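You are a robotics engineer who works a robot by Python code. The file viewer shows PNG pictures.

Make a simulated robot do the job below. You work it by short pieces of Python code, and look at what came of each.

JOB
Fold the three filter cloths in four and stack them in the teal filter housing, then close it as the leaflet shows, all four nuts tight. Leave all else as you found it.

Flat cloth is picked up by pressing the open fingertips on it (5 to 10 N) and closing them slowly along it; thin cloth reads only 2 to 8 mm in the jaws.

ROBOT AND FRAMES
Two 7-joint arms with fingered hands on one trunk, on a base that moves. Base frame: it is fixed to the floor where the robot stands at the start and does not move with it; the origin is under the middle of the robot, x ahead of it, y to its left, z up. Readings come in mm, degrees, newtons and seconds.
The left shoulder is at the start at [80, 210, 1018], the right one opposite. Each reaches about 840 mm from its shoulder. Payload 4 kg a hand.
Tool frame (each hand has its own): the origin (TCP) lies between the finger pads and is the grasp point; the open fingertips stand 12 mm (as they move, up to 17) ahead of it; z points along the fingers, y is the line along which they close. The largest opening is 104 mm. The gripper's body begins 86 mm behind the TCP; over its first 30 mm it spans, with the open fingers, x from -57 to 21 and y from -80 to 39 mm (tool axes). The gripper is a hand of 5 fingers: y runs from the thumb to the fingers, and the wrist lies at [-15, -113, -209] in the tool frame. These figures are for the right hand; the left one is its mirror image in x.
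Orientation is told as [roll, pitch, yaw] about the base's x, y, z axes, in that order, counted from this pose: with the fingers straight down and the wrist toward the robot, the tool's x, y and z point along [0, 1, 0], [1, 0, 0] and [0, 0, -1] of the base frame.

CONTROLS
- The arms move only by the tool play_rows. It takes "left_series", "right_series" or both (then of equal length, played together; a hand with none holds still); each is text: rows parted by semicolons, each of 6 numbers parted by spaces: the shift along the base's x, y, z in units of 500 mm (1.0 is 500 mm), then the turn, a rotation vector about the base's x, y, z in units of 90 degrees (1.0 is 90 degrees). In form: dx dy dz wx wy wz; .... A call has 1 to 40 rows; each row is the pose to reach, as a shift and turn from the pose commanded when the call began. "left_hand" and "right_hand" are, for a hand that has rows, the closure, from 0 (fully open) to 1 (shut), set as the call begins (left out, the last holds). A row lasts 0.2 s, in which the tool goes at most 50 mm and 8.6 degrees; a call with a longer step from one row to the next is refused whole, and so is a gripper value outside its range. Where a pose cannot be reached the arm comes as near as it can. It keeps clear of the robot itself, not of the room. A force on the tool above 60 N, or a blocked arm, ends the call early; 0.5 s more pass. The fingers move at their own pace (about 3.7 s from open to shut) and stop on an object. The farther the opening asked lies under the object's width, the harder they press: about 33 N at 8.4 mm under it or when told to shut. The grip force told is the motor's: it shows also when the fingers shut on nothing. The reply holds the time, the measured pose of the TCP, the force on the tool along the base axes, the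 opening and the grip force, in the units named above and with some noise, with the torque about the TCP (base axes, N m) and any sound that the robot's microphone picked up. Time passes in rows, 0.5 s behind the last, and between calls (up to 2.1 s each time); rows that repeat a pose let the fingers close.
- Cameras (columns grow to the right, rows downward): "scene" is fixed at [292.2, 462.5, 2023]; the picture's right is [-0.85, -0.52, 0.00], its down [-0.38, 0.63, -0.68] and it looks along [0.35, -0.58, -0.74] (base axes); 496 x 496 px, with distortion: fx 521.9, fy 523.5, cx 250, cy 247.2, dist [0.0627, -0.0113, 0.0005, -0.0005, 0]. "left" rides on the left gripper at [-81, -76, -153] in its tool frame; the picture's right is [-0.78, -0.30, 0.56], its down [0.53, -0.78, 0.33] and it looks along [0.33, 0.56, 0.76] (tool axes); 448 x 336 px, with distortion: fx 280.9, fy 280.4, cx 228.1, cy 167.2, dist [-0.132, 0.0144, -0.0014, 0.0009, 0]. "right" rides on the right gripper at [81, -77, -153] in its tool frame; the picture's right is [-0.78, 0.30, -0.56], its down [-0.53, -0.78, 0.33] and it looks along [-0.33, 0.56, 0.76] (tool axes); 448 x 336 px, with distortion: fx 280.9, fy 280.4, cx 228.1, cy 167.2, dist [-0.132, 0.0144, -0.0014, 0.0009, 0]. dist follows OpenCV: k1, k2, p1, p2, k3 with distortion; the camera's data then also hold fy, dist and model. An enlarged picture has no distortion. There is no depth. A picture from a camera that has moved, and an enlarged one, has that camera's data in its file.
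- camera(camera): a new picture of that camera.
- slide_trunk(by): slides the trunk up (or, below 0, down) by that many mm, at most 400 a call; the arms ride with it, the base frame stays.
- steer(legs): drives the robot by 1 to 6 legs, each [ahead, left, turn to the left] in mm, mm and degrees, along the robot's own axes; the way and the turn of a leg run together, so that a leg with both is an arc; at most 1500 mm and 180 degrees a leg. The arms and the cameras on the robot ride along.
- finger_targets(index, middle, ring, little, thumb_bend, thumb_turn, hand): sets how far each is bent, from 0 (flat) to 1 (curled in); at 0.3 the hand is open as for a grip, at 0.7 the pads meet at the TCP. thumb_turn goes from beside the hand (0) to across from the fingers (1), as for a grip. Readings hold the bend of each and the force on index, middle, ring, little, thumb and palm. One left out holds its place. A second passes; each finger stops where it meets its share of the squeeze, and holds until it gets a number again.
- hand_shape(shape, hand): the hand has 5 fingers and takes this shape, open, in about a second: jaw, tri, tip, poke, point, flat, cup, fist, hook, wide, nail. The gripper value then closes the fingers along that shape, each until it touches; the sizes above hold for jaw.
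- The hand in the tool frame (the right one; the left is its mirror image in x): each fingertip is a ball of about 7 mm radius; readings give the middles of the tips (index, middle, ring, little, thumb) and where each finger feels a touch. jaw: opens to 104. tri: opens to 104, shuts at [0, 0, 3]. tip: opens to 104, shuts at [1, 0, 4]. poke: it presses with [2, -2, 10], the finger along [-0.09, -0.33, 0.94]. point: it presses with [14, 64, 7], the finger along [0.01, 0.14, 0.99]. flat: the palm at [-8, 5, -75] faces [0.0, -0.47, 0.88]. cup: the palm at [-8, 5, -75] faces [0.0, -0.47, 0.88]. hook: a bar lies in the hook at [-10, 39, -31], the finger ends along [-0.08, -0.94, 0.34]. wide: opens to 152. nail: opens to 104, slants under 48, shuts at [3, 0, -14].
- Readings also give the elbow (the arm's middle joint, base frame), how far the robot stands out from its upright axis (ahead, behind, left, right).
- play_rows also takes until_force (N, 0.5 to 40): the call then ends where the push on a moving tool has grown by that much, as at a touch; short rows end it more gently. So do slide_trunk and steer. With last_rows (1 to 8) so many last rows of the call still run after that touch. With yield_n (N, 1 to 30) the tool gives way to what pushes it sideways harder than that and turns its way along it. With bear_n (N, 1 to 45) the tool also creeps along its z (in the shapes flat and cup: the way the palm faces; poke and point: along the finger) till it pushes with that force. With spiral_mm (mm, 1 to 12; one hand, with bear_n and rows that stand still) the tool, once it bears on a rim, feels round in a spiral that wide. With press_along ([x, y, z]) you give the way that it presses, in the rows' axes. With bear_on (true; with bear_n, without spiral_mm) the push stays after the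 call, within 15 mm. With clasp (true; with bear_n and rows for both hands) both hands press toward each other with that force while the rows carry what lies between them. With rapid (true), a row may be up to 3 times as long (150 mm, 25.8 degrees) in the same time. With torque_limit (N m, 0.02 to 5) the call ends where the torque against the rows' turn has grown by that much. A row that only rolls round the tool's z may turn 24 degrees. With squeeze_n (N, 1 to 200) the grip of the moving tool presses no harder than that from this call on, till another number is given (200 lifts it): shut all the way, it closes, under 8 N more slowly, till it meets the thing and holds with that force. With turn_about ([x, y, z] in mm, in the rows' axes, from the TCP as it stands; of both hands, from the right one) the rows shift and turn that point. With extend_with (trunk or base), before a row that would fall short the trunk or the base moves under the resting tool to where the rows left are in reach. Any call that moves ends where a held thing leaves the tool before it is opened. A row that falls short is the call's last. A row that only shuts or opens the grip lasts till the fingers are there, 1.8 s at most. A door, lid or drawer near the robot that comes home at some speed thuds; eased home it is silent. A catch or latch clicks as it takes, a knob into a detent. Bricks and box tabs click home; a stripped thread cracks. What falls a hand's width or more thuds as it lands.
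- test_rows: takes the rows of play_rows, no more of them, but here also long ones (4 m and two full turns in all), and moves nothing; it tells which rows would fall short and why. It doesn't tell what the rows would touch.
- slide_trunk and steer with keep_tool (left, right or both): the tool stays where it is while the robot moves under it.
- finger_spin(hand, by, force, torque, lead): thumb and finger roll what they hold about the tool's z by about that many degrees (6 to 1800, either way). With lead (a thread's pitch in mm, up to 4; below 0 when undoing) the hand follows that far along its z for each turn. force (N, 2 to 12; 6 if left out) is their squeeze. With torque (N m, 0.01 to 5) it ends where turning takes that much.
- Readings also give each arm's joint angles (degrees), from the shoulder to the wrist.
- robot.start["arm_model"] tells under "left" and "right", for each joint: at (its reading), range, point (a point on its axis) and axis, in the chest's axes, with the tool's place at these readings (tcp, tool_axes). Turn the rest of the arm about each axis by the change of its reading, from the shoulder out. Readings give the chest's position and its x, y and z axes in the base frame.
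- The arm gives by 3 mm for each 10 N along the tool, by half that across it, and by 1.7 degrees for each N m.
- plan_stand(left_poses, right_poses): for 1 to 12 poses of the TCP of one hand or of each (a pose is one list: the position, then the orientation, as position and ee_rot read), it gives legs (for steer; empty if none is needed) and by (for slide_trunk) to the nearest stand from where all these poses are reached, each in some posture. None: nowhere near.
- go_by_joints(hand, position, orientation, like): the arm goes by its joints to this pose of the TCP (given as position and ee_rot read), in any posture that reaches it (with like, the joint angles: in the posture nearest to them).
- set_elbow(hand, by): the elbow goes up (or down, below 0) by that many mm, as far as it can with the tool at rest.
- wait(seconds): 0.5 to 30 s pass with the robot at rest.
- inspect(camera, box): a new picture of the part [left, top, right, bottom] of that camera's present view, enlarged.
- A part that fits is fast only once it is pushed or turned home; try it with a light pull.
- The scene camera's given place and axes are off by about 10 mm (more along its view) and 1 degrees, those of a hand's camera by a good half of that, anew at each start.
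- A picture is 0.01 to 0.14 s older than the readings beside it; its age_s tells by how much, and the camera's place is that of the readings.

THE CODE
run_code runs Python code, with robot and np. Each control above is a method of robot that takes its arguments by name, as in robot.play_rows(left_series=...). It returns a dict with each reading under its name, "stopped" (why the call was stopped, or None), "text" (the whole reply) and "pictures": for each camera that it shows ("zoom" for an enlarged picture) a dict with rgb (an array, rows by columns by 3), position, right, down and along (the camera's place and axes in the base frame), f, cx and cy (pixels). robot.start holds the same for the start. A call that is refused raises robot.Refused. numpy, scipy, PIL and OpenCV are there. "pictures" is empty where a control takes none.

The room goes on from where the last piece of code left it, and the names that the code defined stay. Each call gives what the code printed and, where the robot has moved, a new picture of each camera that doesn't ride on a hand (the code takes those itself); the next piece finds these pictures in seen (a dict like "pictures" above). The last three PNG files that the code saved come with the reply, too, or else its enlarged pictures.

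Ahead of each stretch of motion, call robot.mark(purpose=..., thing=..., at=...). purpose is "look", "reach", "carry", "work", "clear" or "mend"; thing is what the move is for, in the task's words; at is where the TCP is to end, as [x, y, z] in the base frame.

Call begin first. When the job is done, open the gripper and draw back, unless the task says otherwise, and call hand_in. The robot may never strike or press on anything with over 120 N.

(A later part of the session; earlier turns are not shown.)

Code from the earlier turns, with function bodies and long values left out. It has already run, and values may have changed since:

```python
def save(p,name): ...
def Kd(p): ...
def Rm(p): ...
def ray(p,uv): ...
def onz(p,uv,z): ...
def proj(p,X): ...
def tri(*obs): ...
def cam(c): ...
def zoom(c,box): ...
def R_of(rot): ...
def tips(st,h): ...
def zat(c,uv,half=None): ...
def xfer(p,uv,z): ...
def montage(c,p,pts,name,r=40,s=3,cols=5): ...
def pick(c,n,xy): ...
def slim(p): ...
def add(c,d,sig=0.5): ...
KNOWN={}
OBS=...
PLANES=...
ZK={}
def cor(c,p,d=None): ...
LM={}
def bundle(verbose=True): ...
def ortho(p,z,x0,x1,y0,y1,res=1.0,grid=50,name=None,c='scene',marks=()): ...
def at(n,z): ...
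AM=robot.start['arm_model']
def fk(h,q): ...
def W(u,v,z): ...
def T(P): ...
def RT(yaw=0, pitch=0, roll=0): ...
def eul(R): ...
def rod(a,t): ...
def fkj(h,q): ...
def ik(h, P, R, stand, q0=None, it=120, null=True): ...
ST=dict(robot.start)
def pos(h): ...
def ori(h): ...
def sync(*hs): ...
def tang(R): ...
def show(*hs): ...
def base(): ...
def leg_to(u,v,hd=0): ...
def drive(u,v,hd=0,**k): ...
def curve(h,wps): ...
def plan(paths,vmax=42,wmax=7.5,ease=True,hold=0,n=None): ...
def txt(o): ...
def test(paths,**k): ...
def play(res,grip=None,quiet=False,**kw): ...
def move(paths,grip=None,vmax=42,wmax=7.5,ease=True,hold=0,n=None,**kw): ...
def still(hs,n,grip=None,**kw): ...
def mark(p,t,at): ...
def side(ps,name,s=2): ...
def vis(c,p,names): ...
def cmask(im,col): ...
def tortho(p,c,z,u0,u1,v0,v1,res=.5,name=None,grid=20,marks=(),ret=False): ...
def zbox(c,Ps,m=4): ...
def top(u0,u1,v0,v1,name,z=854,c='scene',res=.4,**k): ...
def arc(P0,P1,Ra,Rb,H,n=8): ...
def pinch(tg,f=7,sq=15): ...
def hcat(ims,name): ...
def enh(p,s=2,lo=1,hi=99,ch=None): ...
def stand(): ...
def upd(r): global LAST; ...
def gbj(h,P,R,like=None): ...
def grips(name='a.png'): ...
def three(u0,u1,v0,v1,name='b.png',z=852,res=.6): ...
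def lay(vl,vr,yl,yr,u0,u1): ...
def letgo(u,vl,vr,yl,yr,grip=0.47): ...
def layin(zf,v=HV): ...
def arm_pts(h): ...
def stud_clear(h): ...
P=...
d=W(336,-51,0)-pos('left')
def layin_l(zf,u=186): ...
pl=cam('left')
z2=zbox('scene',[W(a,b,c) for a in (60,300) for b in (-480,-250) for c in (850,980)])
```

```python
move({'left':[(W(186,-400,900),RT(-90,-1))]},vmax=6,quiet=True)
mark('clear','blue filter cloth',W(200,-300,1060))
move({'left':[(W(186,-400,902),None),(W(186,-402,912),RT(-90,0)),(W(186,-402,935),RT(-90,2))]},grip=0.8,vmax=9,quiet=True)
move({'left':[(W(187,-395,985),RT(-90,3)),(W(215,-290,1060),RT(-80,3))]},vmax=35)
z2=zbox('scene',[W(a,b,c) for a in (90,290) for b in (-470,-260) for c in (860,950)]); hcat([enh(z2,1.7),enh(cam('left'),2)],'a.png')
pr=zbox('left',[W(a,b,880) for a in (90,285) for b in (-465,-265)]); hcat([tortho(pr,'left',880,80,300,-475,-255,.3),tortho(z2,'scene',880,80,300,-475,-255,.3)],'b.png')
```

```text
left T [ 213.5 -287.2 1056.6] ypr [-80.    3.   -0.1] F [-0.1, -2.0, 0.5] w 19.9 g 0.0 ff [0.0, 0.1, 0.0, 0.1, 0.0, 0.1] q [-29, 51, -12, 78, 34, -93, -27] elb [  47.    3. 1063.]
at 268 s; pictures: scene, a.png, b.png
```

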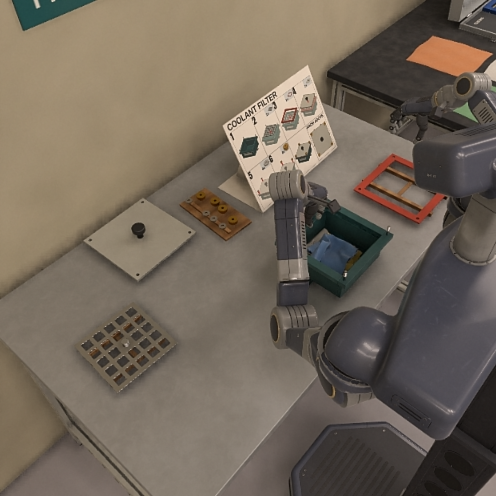

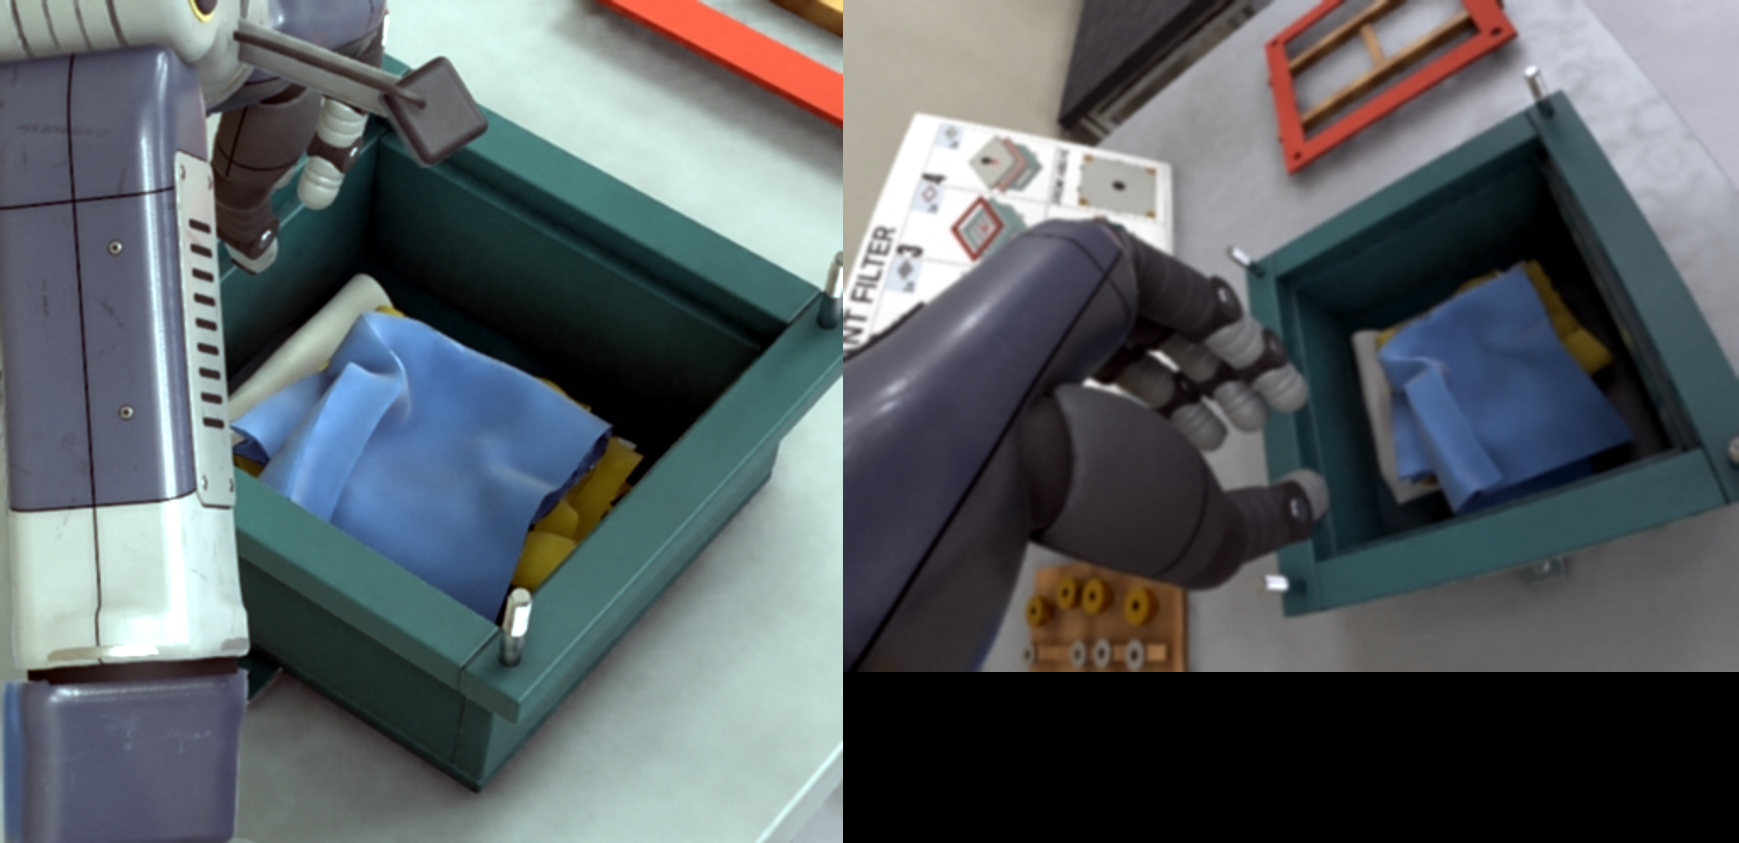

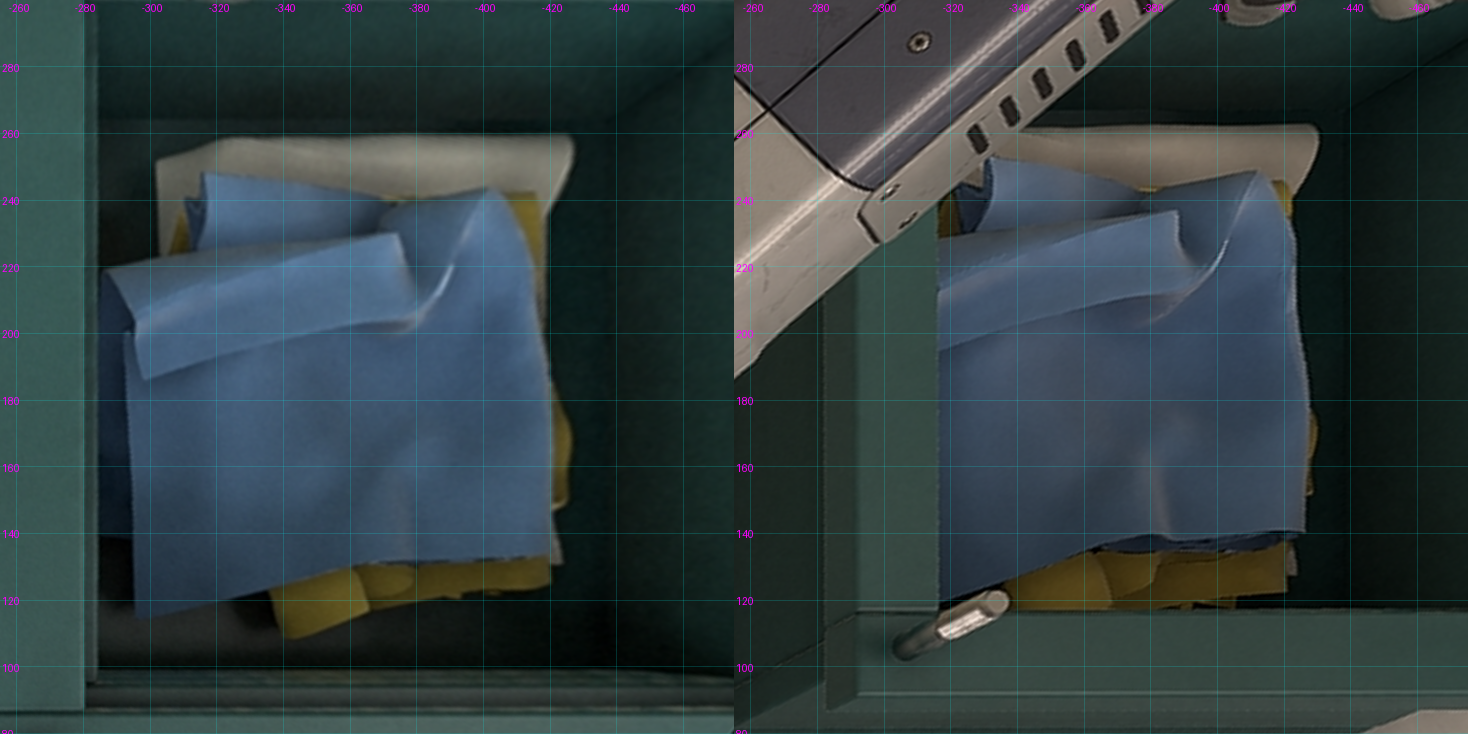

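```python
add('left',dict(s_nr=(377,114),s_fr=(584,120),k_fl=(799,117),k_fr=(1007,117),n1=(1446,126),w1=(1660,126),w2=(1875,125)),sig=1.5)
def back(c,p,uv,z): return proj(cor(c,p),W(uv[0],uv[1],z))[0]
def tri2(a,b):
    X,e=tri((cor('left',pr),back('left',pr,a,880)),(cor('scene',z2),back('scene',z2,b,880))); return T(X).round(),e
for a,b in [((230,-375),(237,-387.5)),((200.5,-378),(209,-391)),((132,-420),(140.5,-426.5)),((243,-403),(249,-412)),((248,-316),(253,-332)),((256,-427),(259,-430)),((117,-365.5),(117,-368))]: print(a,tri2(a,b))
pl=cam('left'); montage('left',pl,vis('left',pl,['s_nl','s_nr','s_fr','s_fl','k_fl','k_fr','k_nl','n1','n2','n3','n4','w1','w2','w3']),'c.png',r=40,s=3,cols=7)
```

```text
(230, -375) (array([ 216., -354.,  923.]), [1.1, 1.1])
(200.5, -378) (array([ 189., -356.,  924.]), [0.3, 0.3])
(132, -420) (array([ 130., -404.,  906.]), [0.6, 0.6])
(243, -403) (array([ 228., -380.,  920.]), [1.3, 1.3])
(248, -316) (array([ 234., -305.,  916.]), [1.1, 1.1])
(256, -427) (array([ 249., -415.,  898.]), [1.0, 1.0])
(117, -365.5) (array([ 116., -365.,  883.]), [0.9, 0.9])
at 268 s; pictures: c.png
```

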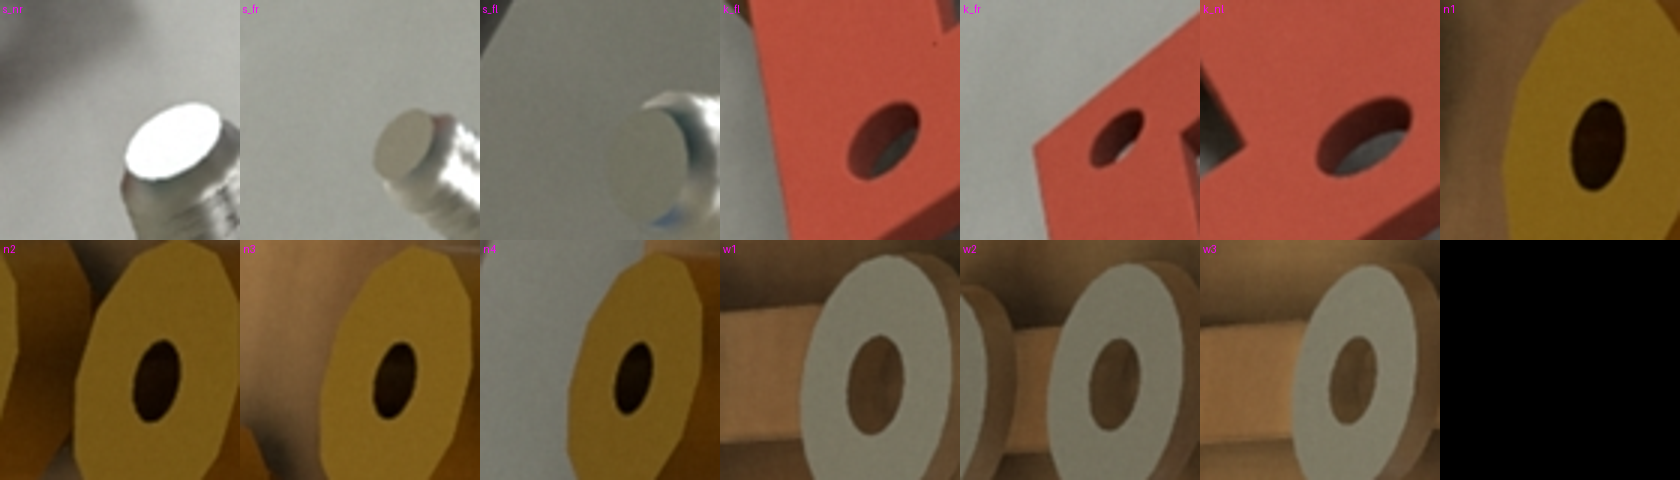

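```python
add('left',dict(s_nr=(173,141),s_fr=(403,146),s_fl=(648,163),k_fl=(884,141),k_fr=(1117,138),k_nl=(1364,136),n1=(1598,145),n2=(157,381),n3=(395,380),n4=(634,378),w1=(875,385),w2=(1114,384),w3=(1353,380)))
ZK['cloth']=(852.0,0.6)
bundle()
for n in LM:
    if n[:2] in('s_','k_','l_','g_') or n[0] in 'nw' and n[1].isdigit(): print(n,T(LM[n]).round(1),end='; ')
pr_=cam('right'); montage('right',pr_,vis('right',pr_,['s_nl','s_nr','s_fr','s_fl','k_fl','k_fr','k_nl','k_nr','n1','n2','n3','n4','w1','w2','w3','w4']),'c.png',r=40,s=3,cols=7); side([pr_],'a.png')
```

```text
scene [-2.87  1.28 -4.06 -1.38 -1.21  0.53] [2.37 1.83 1.53 0.07 0.11 0.09]
left [ 4.16 -1.47  4.96 -0.55 -0.02  0.01] [0.78 0.61 0.63 0.09 0.09 0.08]
right [ 1.37 -3.56 -2.58  0.49  0.14 -0.46] [0.77 0.85 0.74 0.1  0.09 0.09]
{'cloth': np.float64(852.2), 'stud': np.float64(975.1), 'grid': np.float64(869.1), 'lid': np.float64(873.0), 'gask': np.float64(867.6), 'nut': np.float64(875.3), 'wash': np.float64(870.4)} [0.6 0.8 0.8 1.  1.4 0.9 0.9] 17.994716956563682
[('scene', 'tL', array([-0.7, -2.1])), ('scene', 'tR', array([ 0.4, -1. ])), ('scene', 'iR', array([ 1.6, -0.7])), ('left', 'tL', array([ 1. , -0.7])), ('left', 'iL', array([ 3.2, -1. ])), ('right', 'iR', array([-0. ,  2.2]))]
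g_fl [507.4 307.5 869.1]; g_fr [498.5 122.5 869.1]; g_nl [322.4 315.7 869.1]; g_nr [313.9 130.7 869.1]; s_fl [ 292.9 -256.7  975.1]; s_fr [ 294.1 -464.6  975. ]; s_nl [  84.5 -258.6  975.2]; s_nr [  85.9 -466.6  975. ]; l_nl [557.7  55.5 873. ]; k_nl [  77.3 -648.6  867.6]; l_nr [ 563.6 -152.7  873. ]; k_nr [  79.  -856.3  867.6]; l_fr [ 772.2 -146.1  873. ]; k_fr [ 287.1 -854.   867.6]; l_fl [766.4  62.2 873. ]; k_fl [ 285.9 -646.7  867.6]; n1 [ 500.2 -275.9  875.3]; w1 [ 508.9 -238.5  870.4]; n2 [ 558.3 -291.   875.3]; w2 [ 551.3 -243.   870.4]; n3 [ 599.8 -299.5  875.3]; w3 [ 585.5 -244.7  870.4]; n4 [ 653.  -288.7  875.3]; w4 [ 667.6 -248.9  870.4]; g_knob [410.5 219.1 882.5];
at 268 s; pictures: c.png, a.png
```

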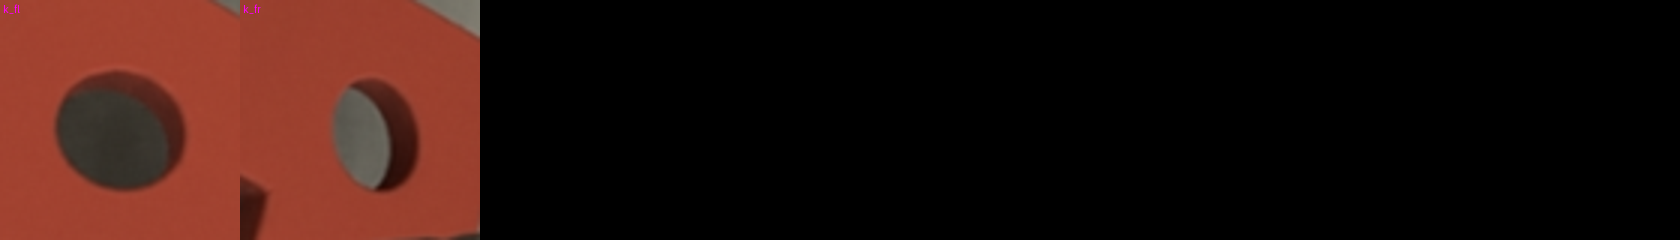

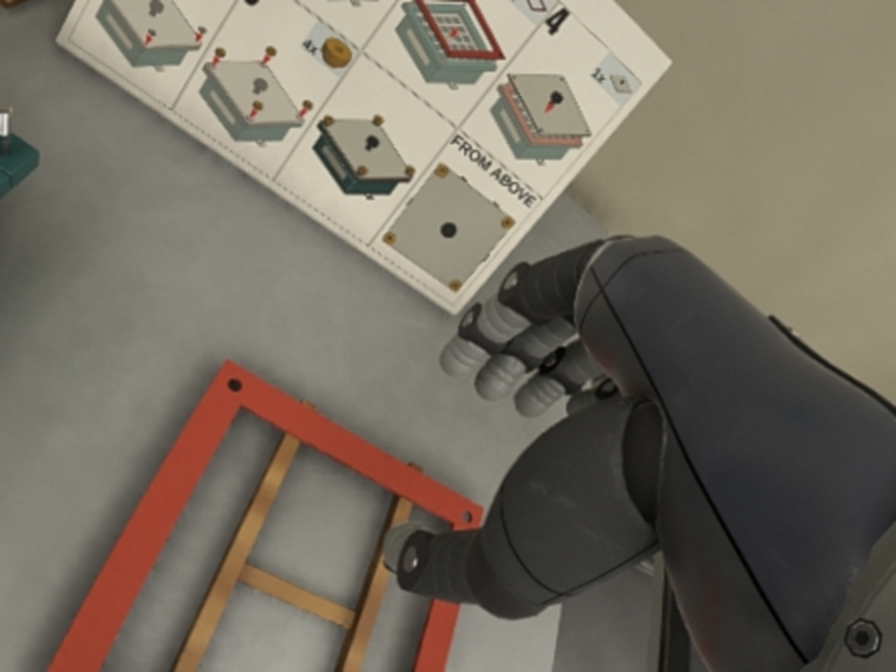

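```python
add('right',dict(k_fl=(121,131),k_fr=(375,134)))
side([zoom('right',[180,70,273,148]),zoom('right',[150,45,230,105])],'a.png',s=2)
side([zoom('right',[190,0,330,105]),zoom('right',[30,0,190,120])],'b.png',s=2)
side([zoom('left',[20,50,175,150])],'c.png',s=3)
```

```text
at 268 s; pictures: a.png, b.png, c.png
```

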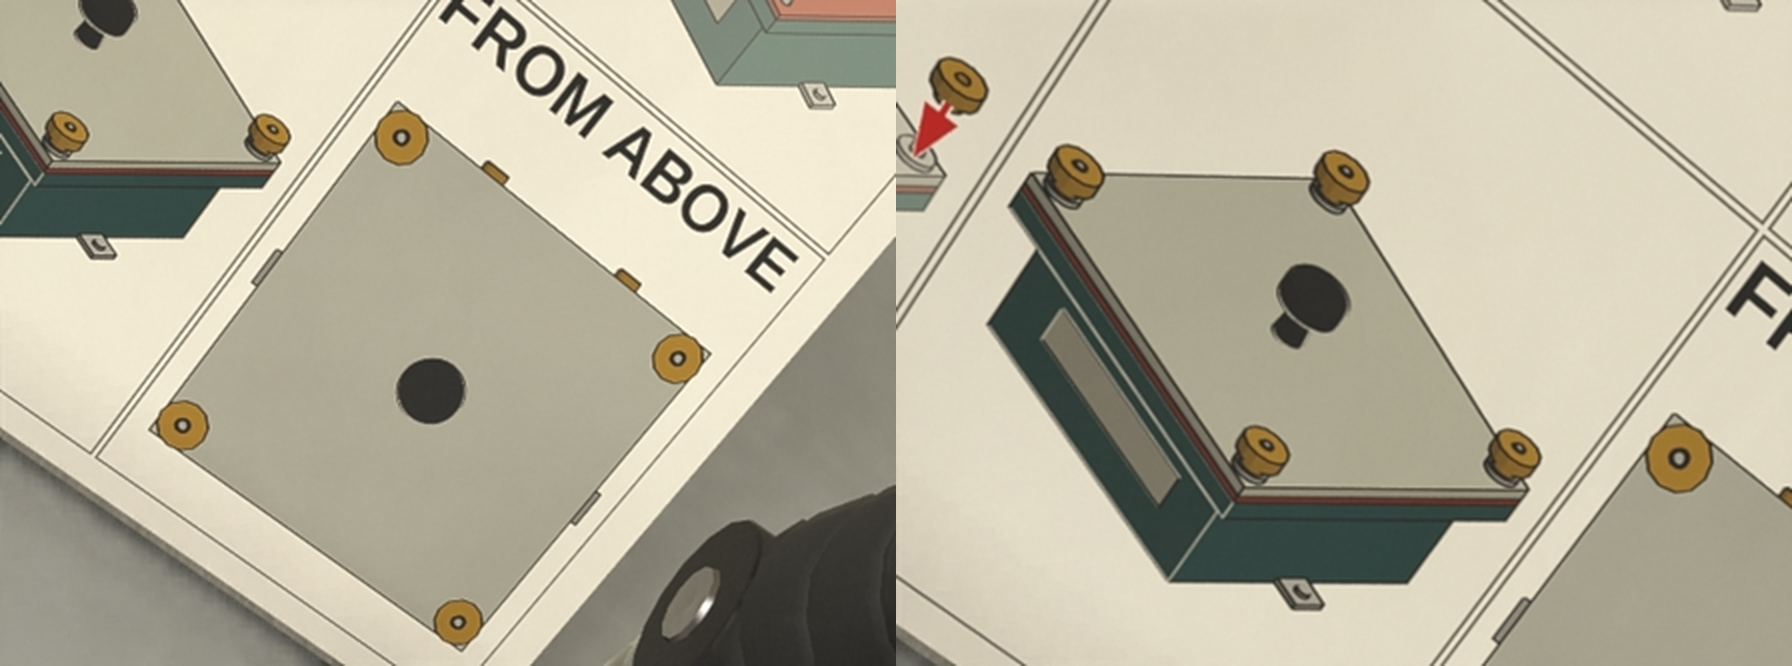

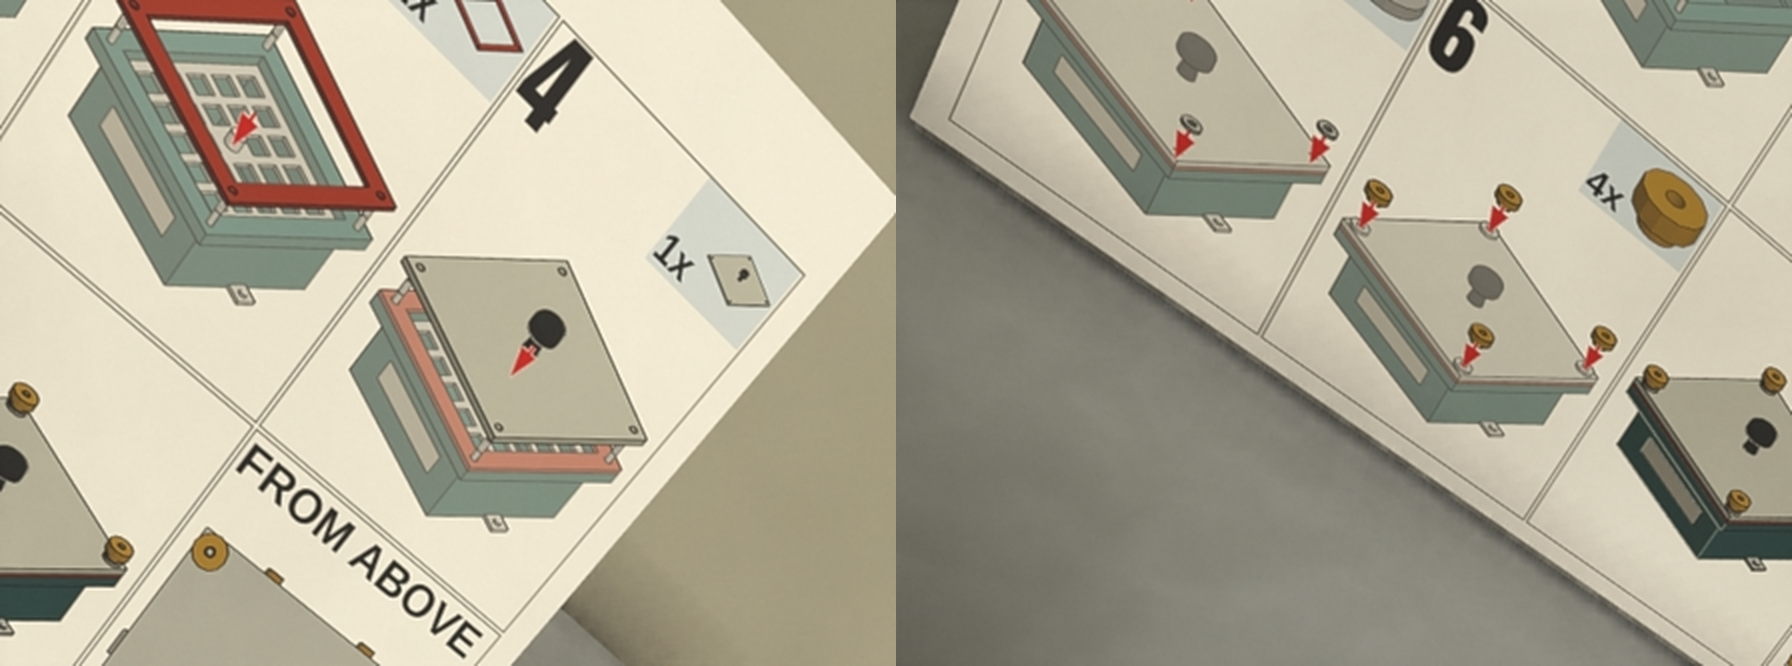

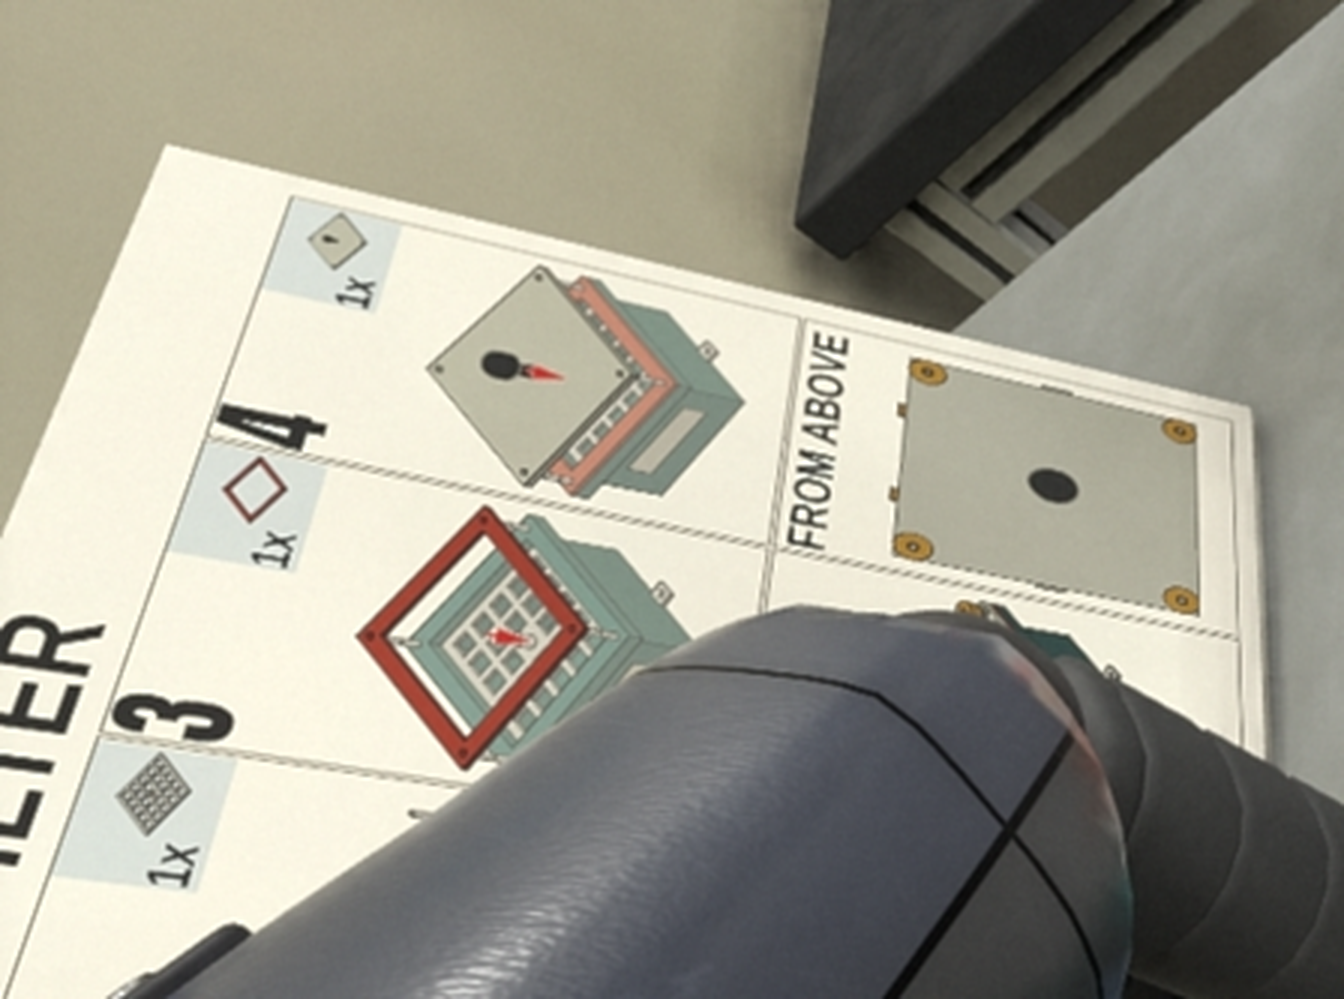

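```python
import inspect as _i
show()
print(base())
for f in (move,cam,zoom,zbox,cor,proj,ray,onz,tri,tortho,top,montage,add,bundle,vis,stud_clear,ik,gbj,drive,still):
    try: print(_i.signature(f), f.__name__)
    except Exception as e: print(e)
ps=cam('scene'); pl=cam('left'); pr=cam('right')
side([ps,pl,pr],'all.png',1.5)
```

```text
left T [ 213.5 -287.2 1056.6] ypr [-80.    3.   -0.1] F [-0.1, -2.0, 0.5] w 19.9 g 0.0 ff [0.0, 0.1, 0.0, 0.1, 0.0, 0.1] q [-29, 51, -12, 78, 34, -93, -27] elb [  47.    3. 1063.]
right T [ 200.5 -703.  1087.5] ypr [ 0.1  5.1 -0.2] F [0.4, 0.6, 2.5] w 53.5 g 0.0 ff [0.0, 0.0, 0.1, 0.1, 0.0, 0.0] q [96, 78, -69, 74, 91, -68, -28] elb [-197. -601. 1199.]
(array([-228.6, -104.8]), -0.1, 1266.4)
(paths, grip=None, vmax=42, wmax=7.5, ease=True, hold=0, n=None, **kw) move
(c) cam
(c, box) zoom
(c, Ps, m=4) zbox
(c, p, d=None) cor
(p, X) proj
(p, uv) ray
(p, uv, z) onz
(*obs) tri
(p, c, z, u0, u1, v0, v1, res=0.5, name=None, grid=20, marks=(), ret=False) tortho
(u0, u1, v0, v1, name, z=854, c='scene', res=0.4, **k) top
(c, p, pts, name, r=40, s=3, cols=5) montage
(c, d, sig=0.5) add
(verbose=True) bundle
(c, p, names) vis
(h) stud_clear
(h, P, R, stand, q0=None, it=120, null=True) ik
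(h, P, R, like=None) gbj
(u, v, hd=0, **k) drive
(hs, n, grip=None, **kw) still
at 268 s; pictures: none, as the robot has not moved
```

View /tmp/all.png

```text
The path /tmp/all.png does not exist. Please provide a valid path.
```

View /workdir/runs/start0/all.png

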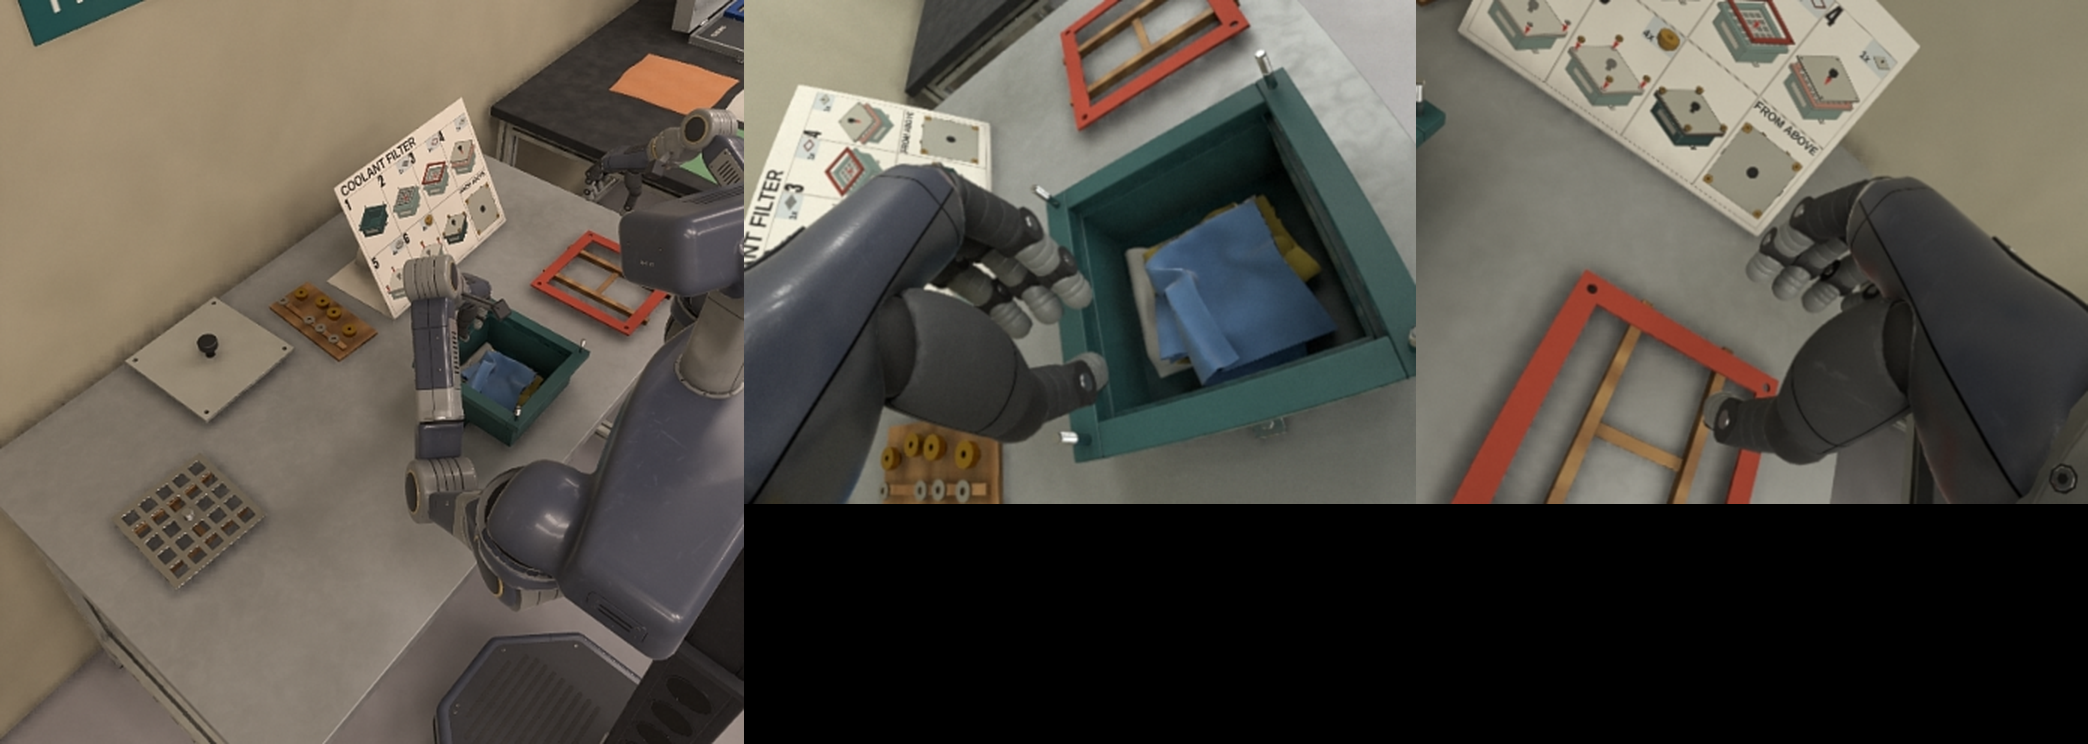

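```python
zl=zoom('left',[245,120,405,270]); zs=zoom('scene',[295,220,378,303])
print(zl['rgb'].shape,zs['rgb'].shape)
hcat([enh(zl,2),enh(zs,2)],'a.png')
```

```text
(333, 448, 3) (496, 496, 3)
at 268 s; pictures: a.png
```

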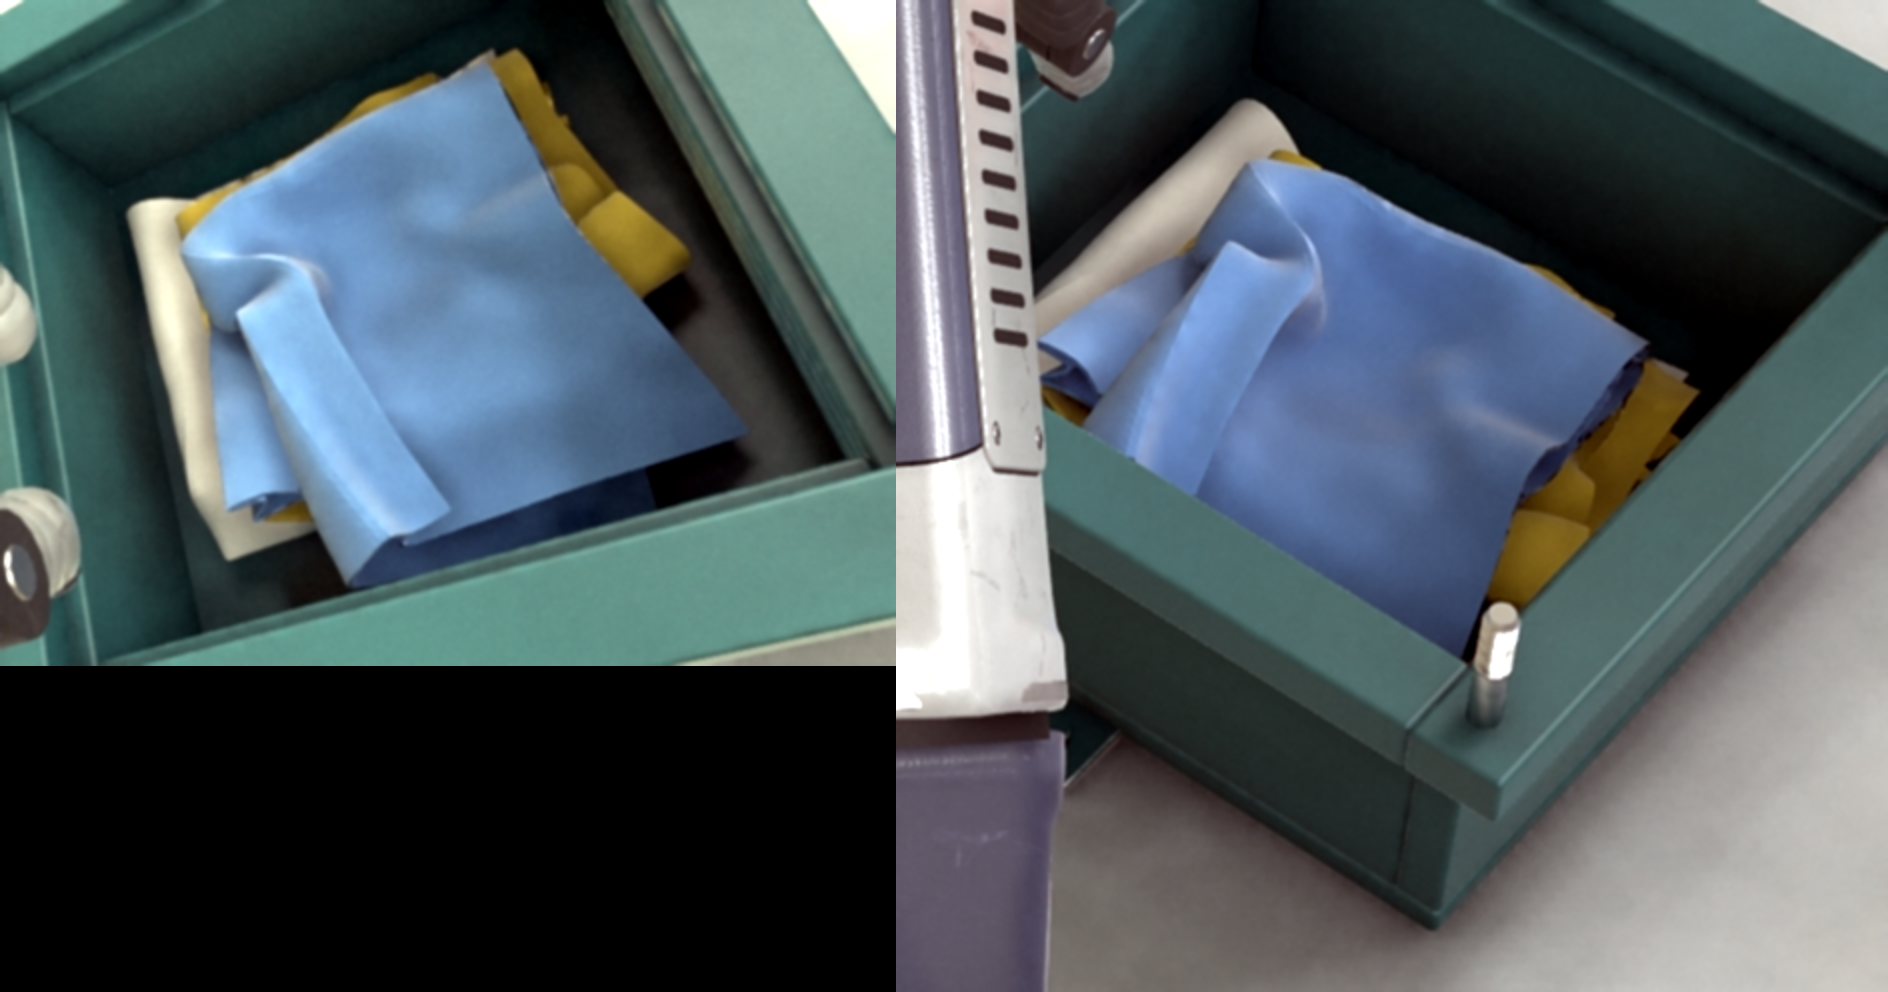

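```python
bundle()
L_,S_=cor('left',zl),cor('scene',zs)
for n,a,b in [('A',(238,312),(1230,243)),('B',(303,264),(1312,262)),('cnr',(490,60),(1648,345)),('cfr',(183,245),(1252,163)),('lowfl',(228,510),(1040,343)),('white',(130,207),(1245,100))]:
    X,e=tri((L_,np.array(a)/2),(S_,(np.array(b)-[896,0])/2)); print(n,T(X).round(1),e)
for n,a in [('flapL1',(450,510)),('flapL2',(392,540)),('topcorner',(748,432)),('foldlow',(352,583)),('lowcorner',(652,470))]:
    print(n,[T(onz(L_,np.array(a)/2,z)).round() for z in (880,900,920)])
print({k:T(v).round(1) for k,v in LM.items()})
print(len(OBS),PLANES,ZK,KNOWN.keys())
```

```text
scene [-4.55  1.47 -3.81 -1.36 -1.13  0.59] [1.55 1.75 1.38 0.06 0.06 0.06]
left [ 3.81 -1.57  5.15 -0.48  0.04  0.07] [0.71 0.56 0.56 0.06 0.06 0.05]
right [ 1.08 -3.84 -2.6   0.42  0.2  -0.4 ] [0.71 0.76 0.67 0.06 0.07 0.06]
{'cloth': np.float64(852.2), 'stud': np.float64(975.1), 'grid': np.float64(869.1), 'lid': np.float64(873.0), 'gask': np.float64(867.4), 'nut': np.float64(875.3), 'wash': np.float64(870.4)} [0.6 0.8 0.8 1.  1.1 0.9 0.9] 18.894628920965413
[('scene', 'tL', array([-0.5, -2. ])), ('scene', 'tR', array([ 0.4, -1.1])), ('scene', 'iR', array([ 1.6, -0.7])), ('left', 'tL', array([ 1.1, -0.6])), ('right', 'tR', array([ 0.9, -0.3])), ('left', 'iL', array([ 3.3, -0.8])), ('right', 'iR', array([0. , 2.3]))]
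A [ 221.6 -357.2  911.2] [0.1, 0.1]
B [ 198.2 -358.6  919.9] [1.1, 1.1]
cnr [ 135.9 -411.5  890.9] [0.3, 0.3]
cfr [ 238.2 -390.8  899.6] [0.3, 0.3]
lowfl [ 239.1 -305.5  907.5] [0.6, 0.6]
white [ 266.7 -431.2  869.7] [0.3, 0.3]
flapL1 [array([ 190., -296.,  880.]), array([ 185., -291.,  900.]), array([ 181., -287.,  920.])]
flapL2 [array([ 207., -293.,  880.]), array([ 201., -288.,  900.]), array([ 196., -284.,  920.])]
topcorner [array([ 117., -294.,  880.]), array([ 117., -290.,  900.]), array([ 117., -285.,  920.])]
foldlow [array([ 221., -285.,  880.]), array([ 214., -281.,  900.]), array([ 208., -277.,  920.])]
lowcorner [array([ 140., -292.,  880.]), array([ 139., -287.,  900.]), array([ 137., -283.,  920.])]
{'b_fl': array([535.6,  66.7, 852.3]), 'b_fr': array([ 528.4, -183.3,  852. ]), 'b_nl': array([282.4,  76. , 852.2]), 'b_nr': array([ 275.8, -173.6,  852.1]), 'g_fl': array([508.3, 306.6, 869.1]), 'g_fr': array([499.1, 121.6, 869.1]), 'g_nl': array([323.3, 315.1, 869.1]), 'g_nr': array([314.5, 130.2, 869.1]), 'h_nl': array([  70.8, -245.5,  940.1]), 'iL': array([ -29.1,   57.6, 1048.4]), 'iR': array([ -24.1, -327.7,  982.7]), 'lf_bl': array([ 431.2, -338.2,  900. ]), 'lf_br': array([ 472.2, -792.1,  855.1]), 's_fl': array([ 293. , -257.2,  975.2]), 's_fr': array([ 293.9, -465.2,  975.1]), 's_nl': array([  84.5, -258.8,  975.2]), 's_nr': array([  85.6, -466.8,  975.1]), 'tL': array([-146.9,   43.9, 1049.3]), 'tR': array([-139.3, -353.3,  983.2]), 'w_fl': array([263.3,  51.3, 852.5]), 'w_fr': array([ 269.6, -198.9,  852.1]), 'w_nl': array([ 10.3,  47.2, 852.5]), 'w_nr': array([  16.4, -202.6,  852. ]), 'y_fl': array([270. , 328.4, 852.5]), 'y_fr': array([258.8,  78. , 852.2]), 'y_nl': array([ 17.1, 342.3, 852.2]), 'y_nr': array([  6. ,  92.1, 852.1]), 'l_nl': array([558.2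,  54.6, 873. ]), 'k_nl': array([  76.8, -649.2,  867.4]), 'l_nr': array([ 563.9, -153.7,  872.9]), 'k_nr': array([  78.2, -857.1,  867.4]), 'l_fr': array([ 772.5, -147.4,  873. ]), 'k_fr': array([ 286.5, -855.6,  867.3]), 'l_fl': array([766.9,  60.9, 873. ]), 'k_fl': array([ 285.4, -647.5,  867.5]), 'n1': array([ 500.3, -276.8,  875.3]), 'w1': array([ 509. , -239.5,  870.4]), 'n2': array([ 558.4, -292.1,  875.3]), 'w2': array([ 551.4, -244. ,  870.4]), 'n3': array([ 599.9, -300.6,  875.3]), 'w3': array([ 585.6, -245.8,  870.4]), 'n4': array([ 653. , -289.9,  875.3]), 'w4': array([ 667.8, -250.1,  870.4]), 'g_knob': array([411.2, 218.4, 882.5])}
129 {'cloth': ['w_nl', 'w_fl', 'w_fr', 'w_nr', 'y_nr', 'y_fr', 'y_fl', 'y_nl', 'b_nl', 'b_nr', 'b_fr', 'b_fl'], 'stud': ['s_nl', 's_fl', 's_fr', 's_nr'], 'grid': ['g_nl', 'g_nr', 'g_fr', 'g_fl'], 'lid': ['l_nl', 'l_nr', 'l_fr', 'l_fl'], 'gask': ['k_nl', 'k_nr', 'k_fr', 'k_fl'], 'nut': ['n1', 'n2', 'n3', 'n4'], 'wash': ['w1', 'w2', 'w3', 'w4']} {'cloth': (852.0, 0.6)} dict_keys(['tL', 'tR', 'iR', 'iL'])
at 268 s; pictures: none, as the robot has not moved
```

```python
p1={'left':[(W(175,-325,1010),RT(-25,3,0)),(W(160,-336,960),RT(0,3,0)),(W(160,-336,913),RT(0,3,0))]}
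print(test(p1))
for P,R in [(W(160,-336,913),RT(0,3,0)),(W(245,-336,917),RT(0,20,0)),(W(411,218,880),RT(0,0,0)),(W(411,218,880),RT(-2.6,10,0)),(W(189,-362,940),RT(-90,0,0)),(W(189,-362,940),RT(-60,0,0))]:
    print(ik('left',P,R,stand(),ST['left_joints'] if 'left_joints' in ST else None))
print([k for k in ST])
print(AM['left']['range'])
```

```text
16 rows: every row is in reach
left fingertips at the last pose, as now bent (base frame): [[621.0, -452.0, 907.0], [625.0, -435.0, 907.0], [628.0, -418.0, 911.0], [631.0, -405.0, 923.0], [588.0, -440.0, 906.0]]
None
(array([-60.,  41., -13.,  64., -29., -89.,  67.]), np.float64(0.0), 26, array([ -52.,  -47., 1027.]))
(array([-55.,  42., -17.,  54., -43., -75.,  74.]), np.float64(0.0), 40, array([ -37.,  -42., 1030.]))
(array([ 20.,  38.,  -8.,  61.,  14., -64., -15.]), np.float64(0.0), 51, array([  13.,  168., 1019.]))
(array([ 22.,  31.,  -6.,  68.,  20., -55., -23.]), np.float64(0.0), 60, array([ -19.,  160., 1000.]))
(array([-29.,  53., -37.,  55.,  49., -69., -33.]), np.float64(0.0), 46, array([  62.,    6., 1075.]))
(array([-32.,  47., -36.,  66.,  23., -69.,   6.]), np.float64(0.0), 46, array([  36.,    6., 1051.]))
['stopped', 'text', 'time_s', 'left_position', 'left_ee_rot', 'left_force', 'left_ft_torque', 'left_gripper_width', 'left_grasp_force', 'left_shape', 'left_bend', 'left_finger forces', 'left_fingertips', 'left_joint angles', 'left_elbow', 'right_position', 'right_ee_rot', 'right_force', 'right_ft_torque', 'right_gripper_width', 'right_grasp_force', 'right_shape', 'right_bend', 'right_finger forces', 'right_fingertips', 'right_joint angles', 'right_elbow', 'trunk travel left (down, up)', 'robot x, y, heading', 'stands out', 'chest position', 'chest axes', 'pictures', 'arm_model', "left joints allow a turn about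 the tool's z of", "right joints allow a turn about the tool's z of", 'left_mean force', 'right_mean force', 'left_touch', 'right_touch']
[[-107.0, 107.0], [-66.0, 124.0], [-147.0, 147.0], [2.0, 147.0], [-164.0, 164.0], [-115.0, 115.0], [-172.0, 172.0]]
at 268 s; pictures: scene
```

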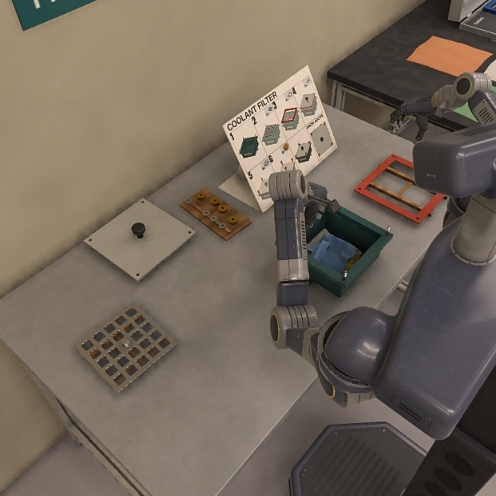

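```python
mark('reach','blue filter cloth',W(160,-336,914))
move({'left':[(W(175,-325,1010),RT(-25,3,0)),(W(160,-336,960),RT(0,3,0)),(W(160,-336,914),RT(0,3,0))]},grip=0.93)
print(tips(ST,'left'))
pl=cam('left'); zs=zoom('scene',[295,220,378,303])
side([pl,zs],'a.png',2)
```

```text
left T [ 158.7 -332.8  910.9] ypr [-0.2  3.  -0. ] F [-0.7, -0.8, 0.6] w 8.5 g 0.2 ff [0.0, 0.0, 0.0, 0.0, 0.1, 0.1] q [-56, 40, -20, 65, -25, -90, 69] elb [ -42.  -37. 1025.]
[[ 614.17512298 -449.56894536  907.32374487]
 [ 618.02446503 -432.88389316  907.47071019]
 [ 621.35590136 -417.02140416  910.80282282]
 [ 625.35651489 -403.30776237  923.10124225]
 [ 593.4695527  -440.84086161  906.87662811]]
at 272 s; pictures: scene, a.png
```

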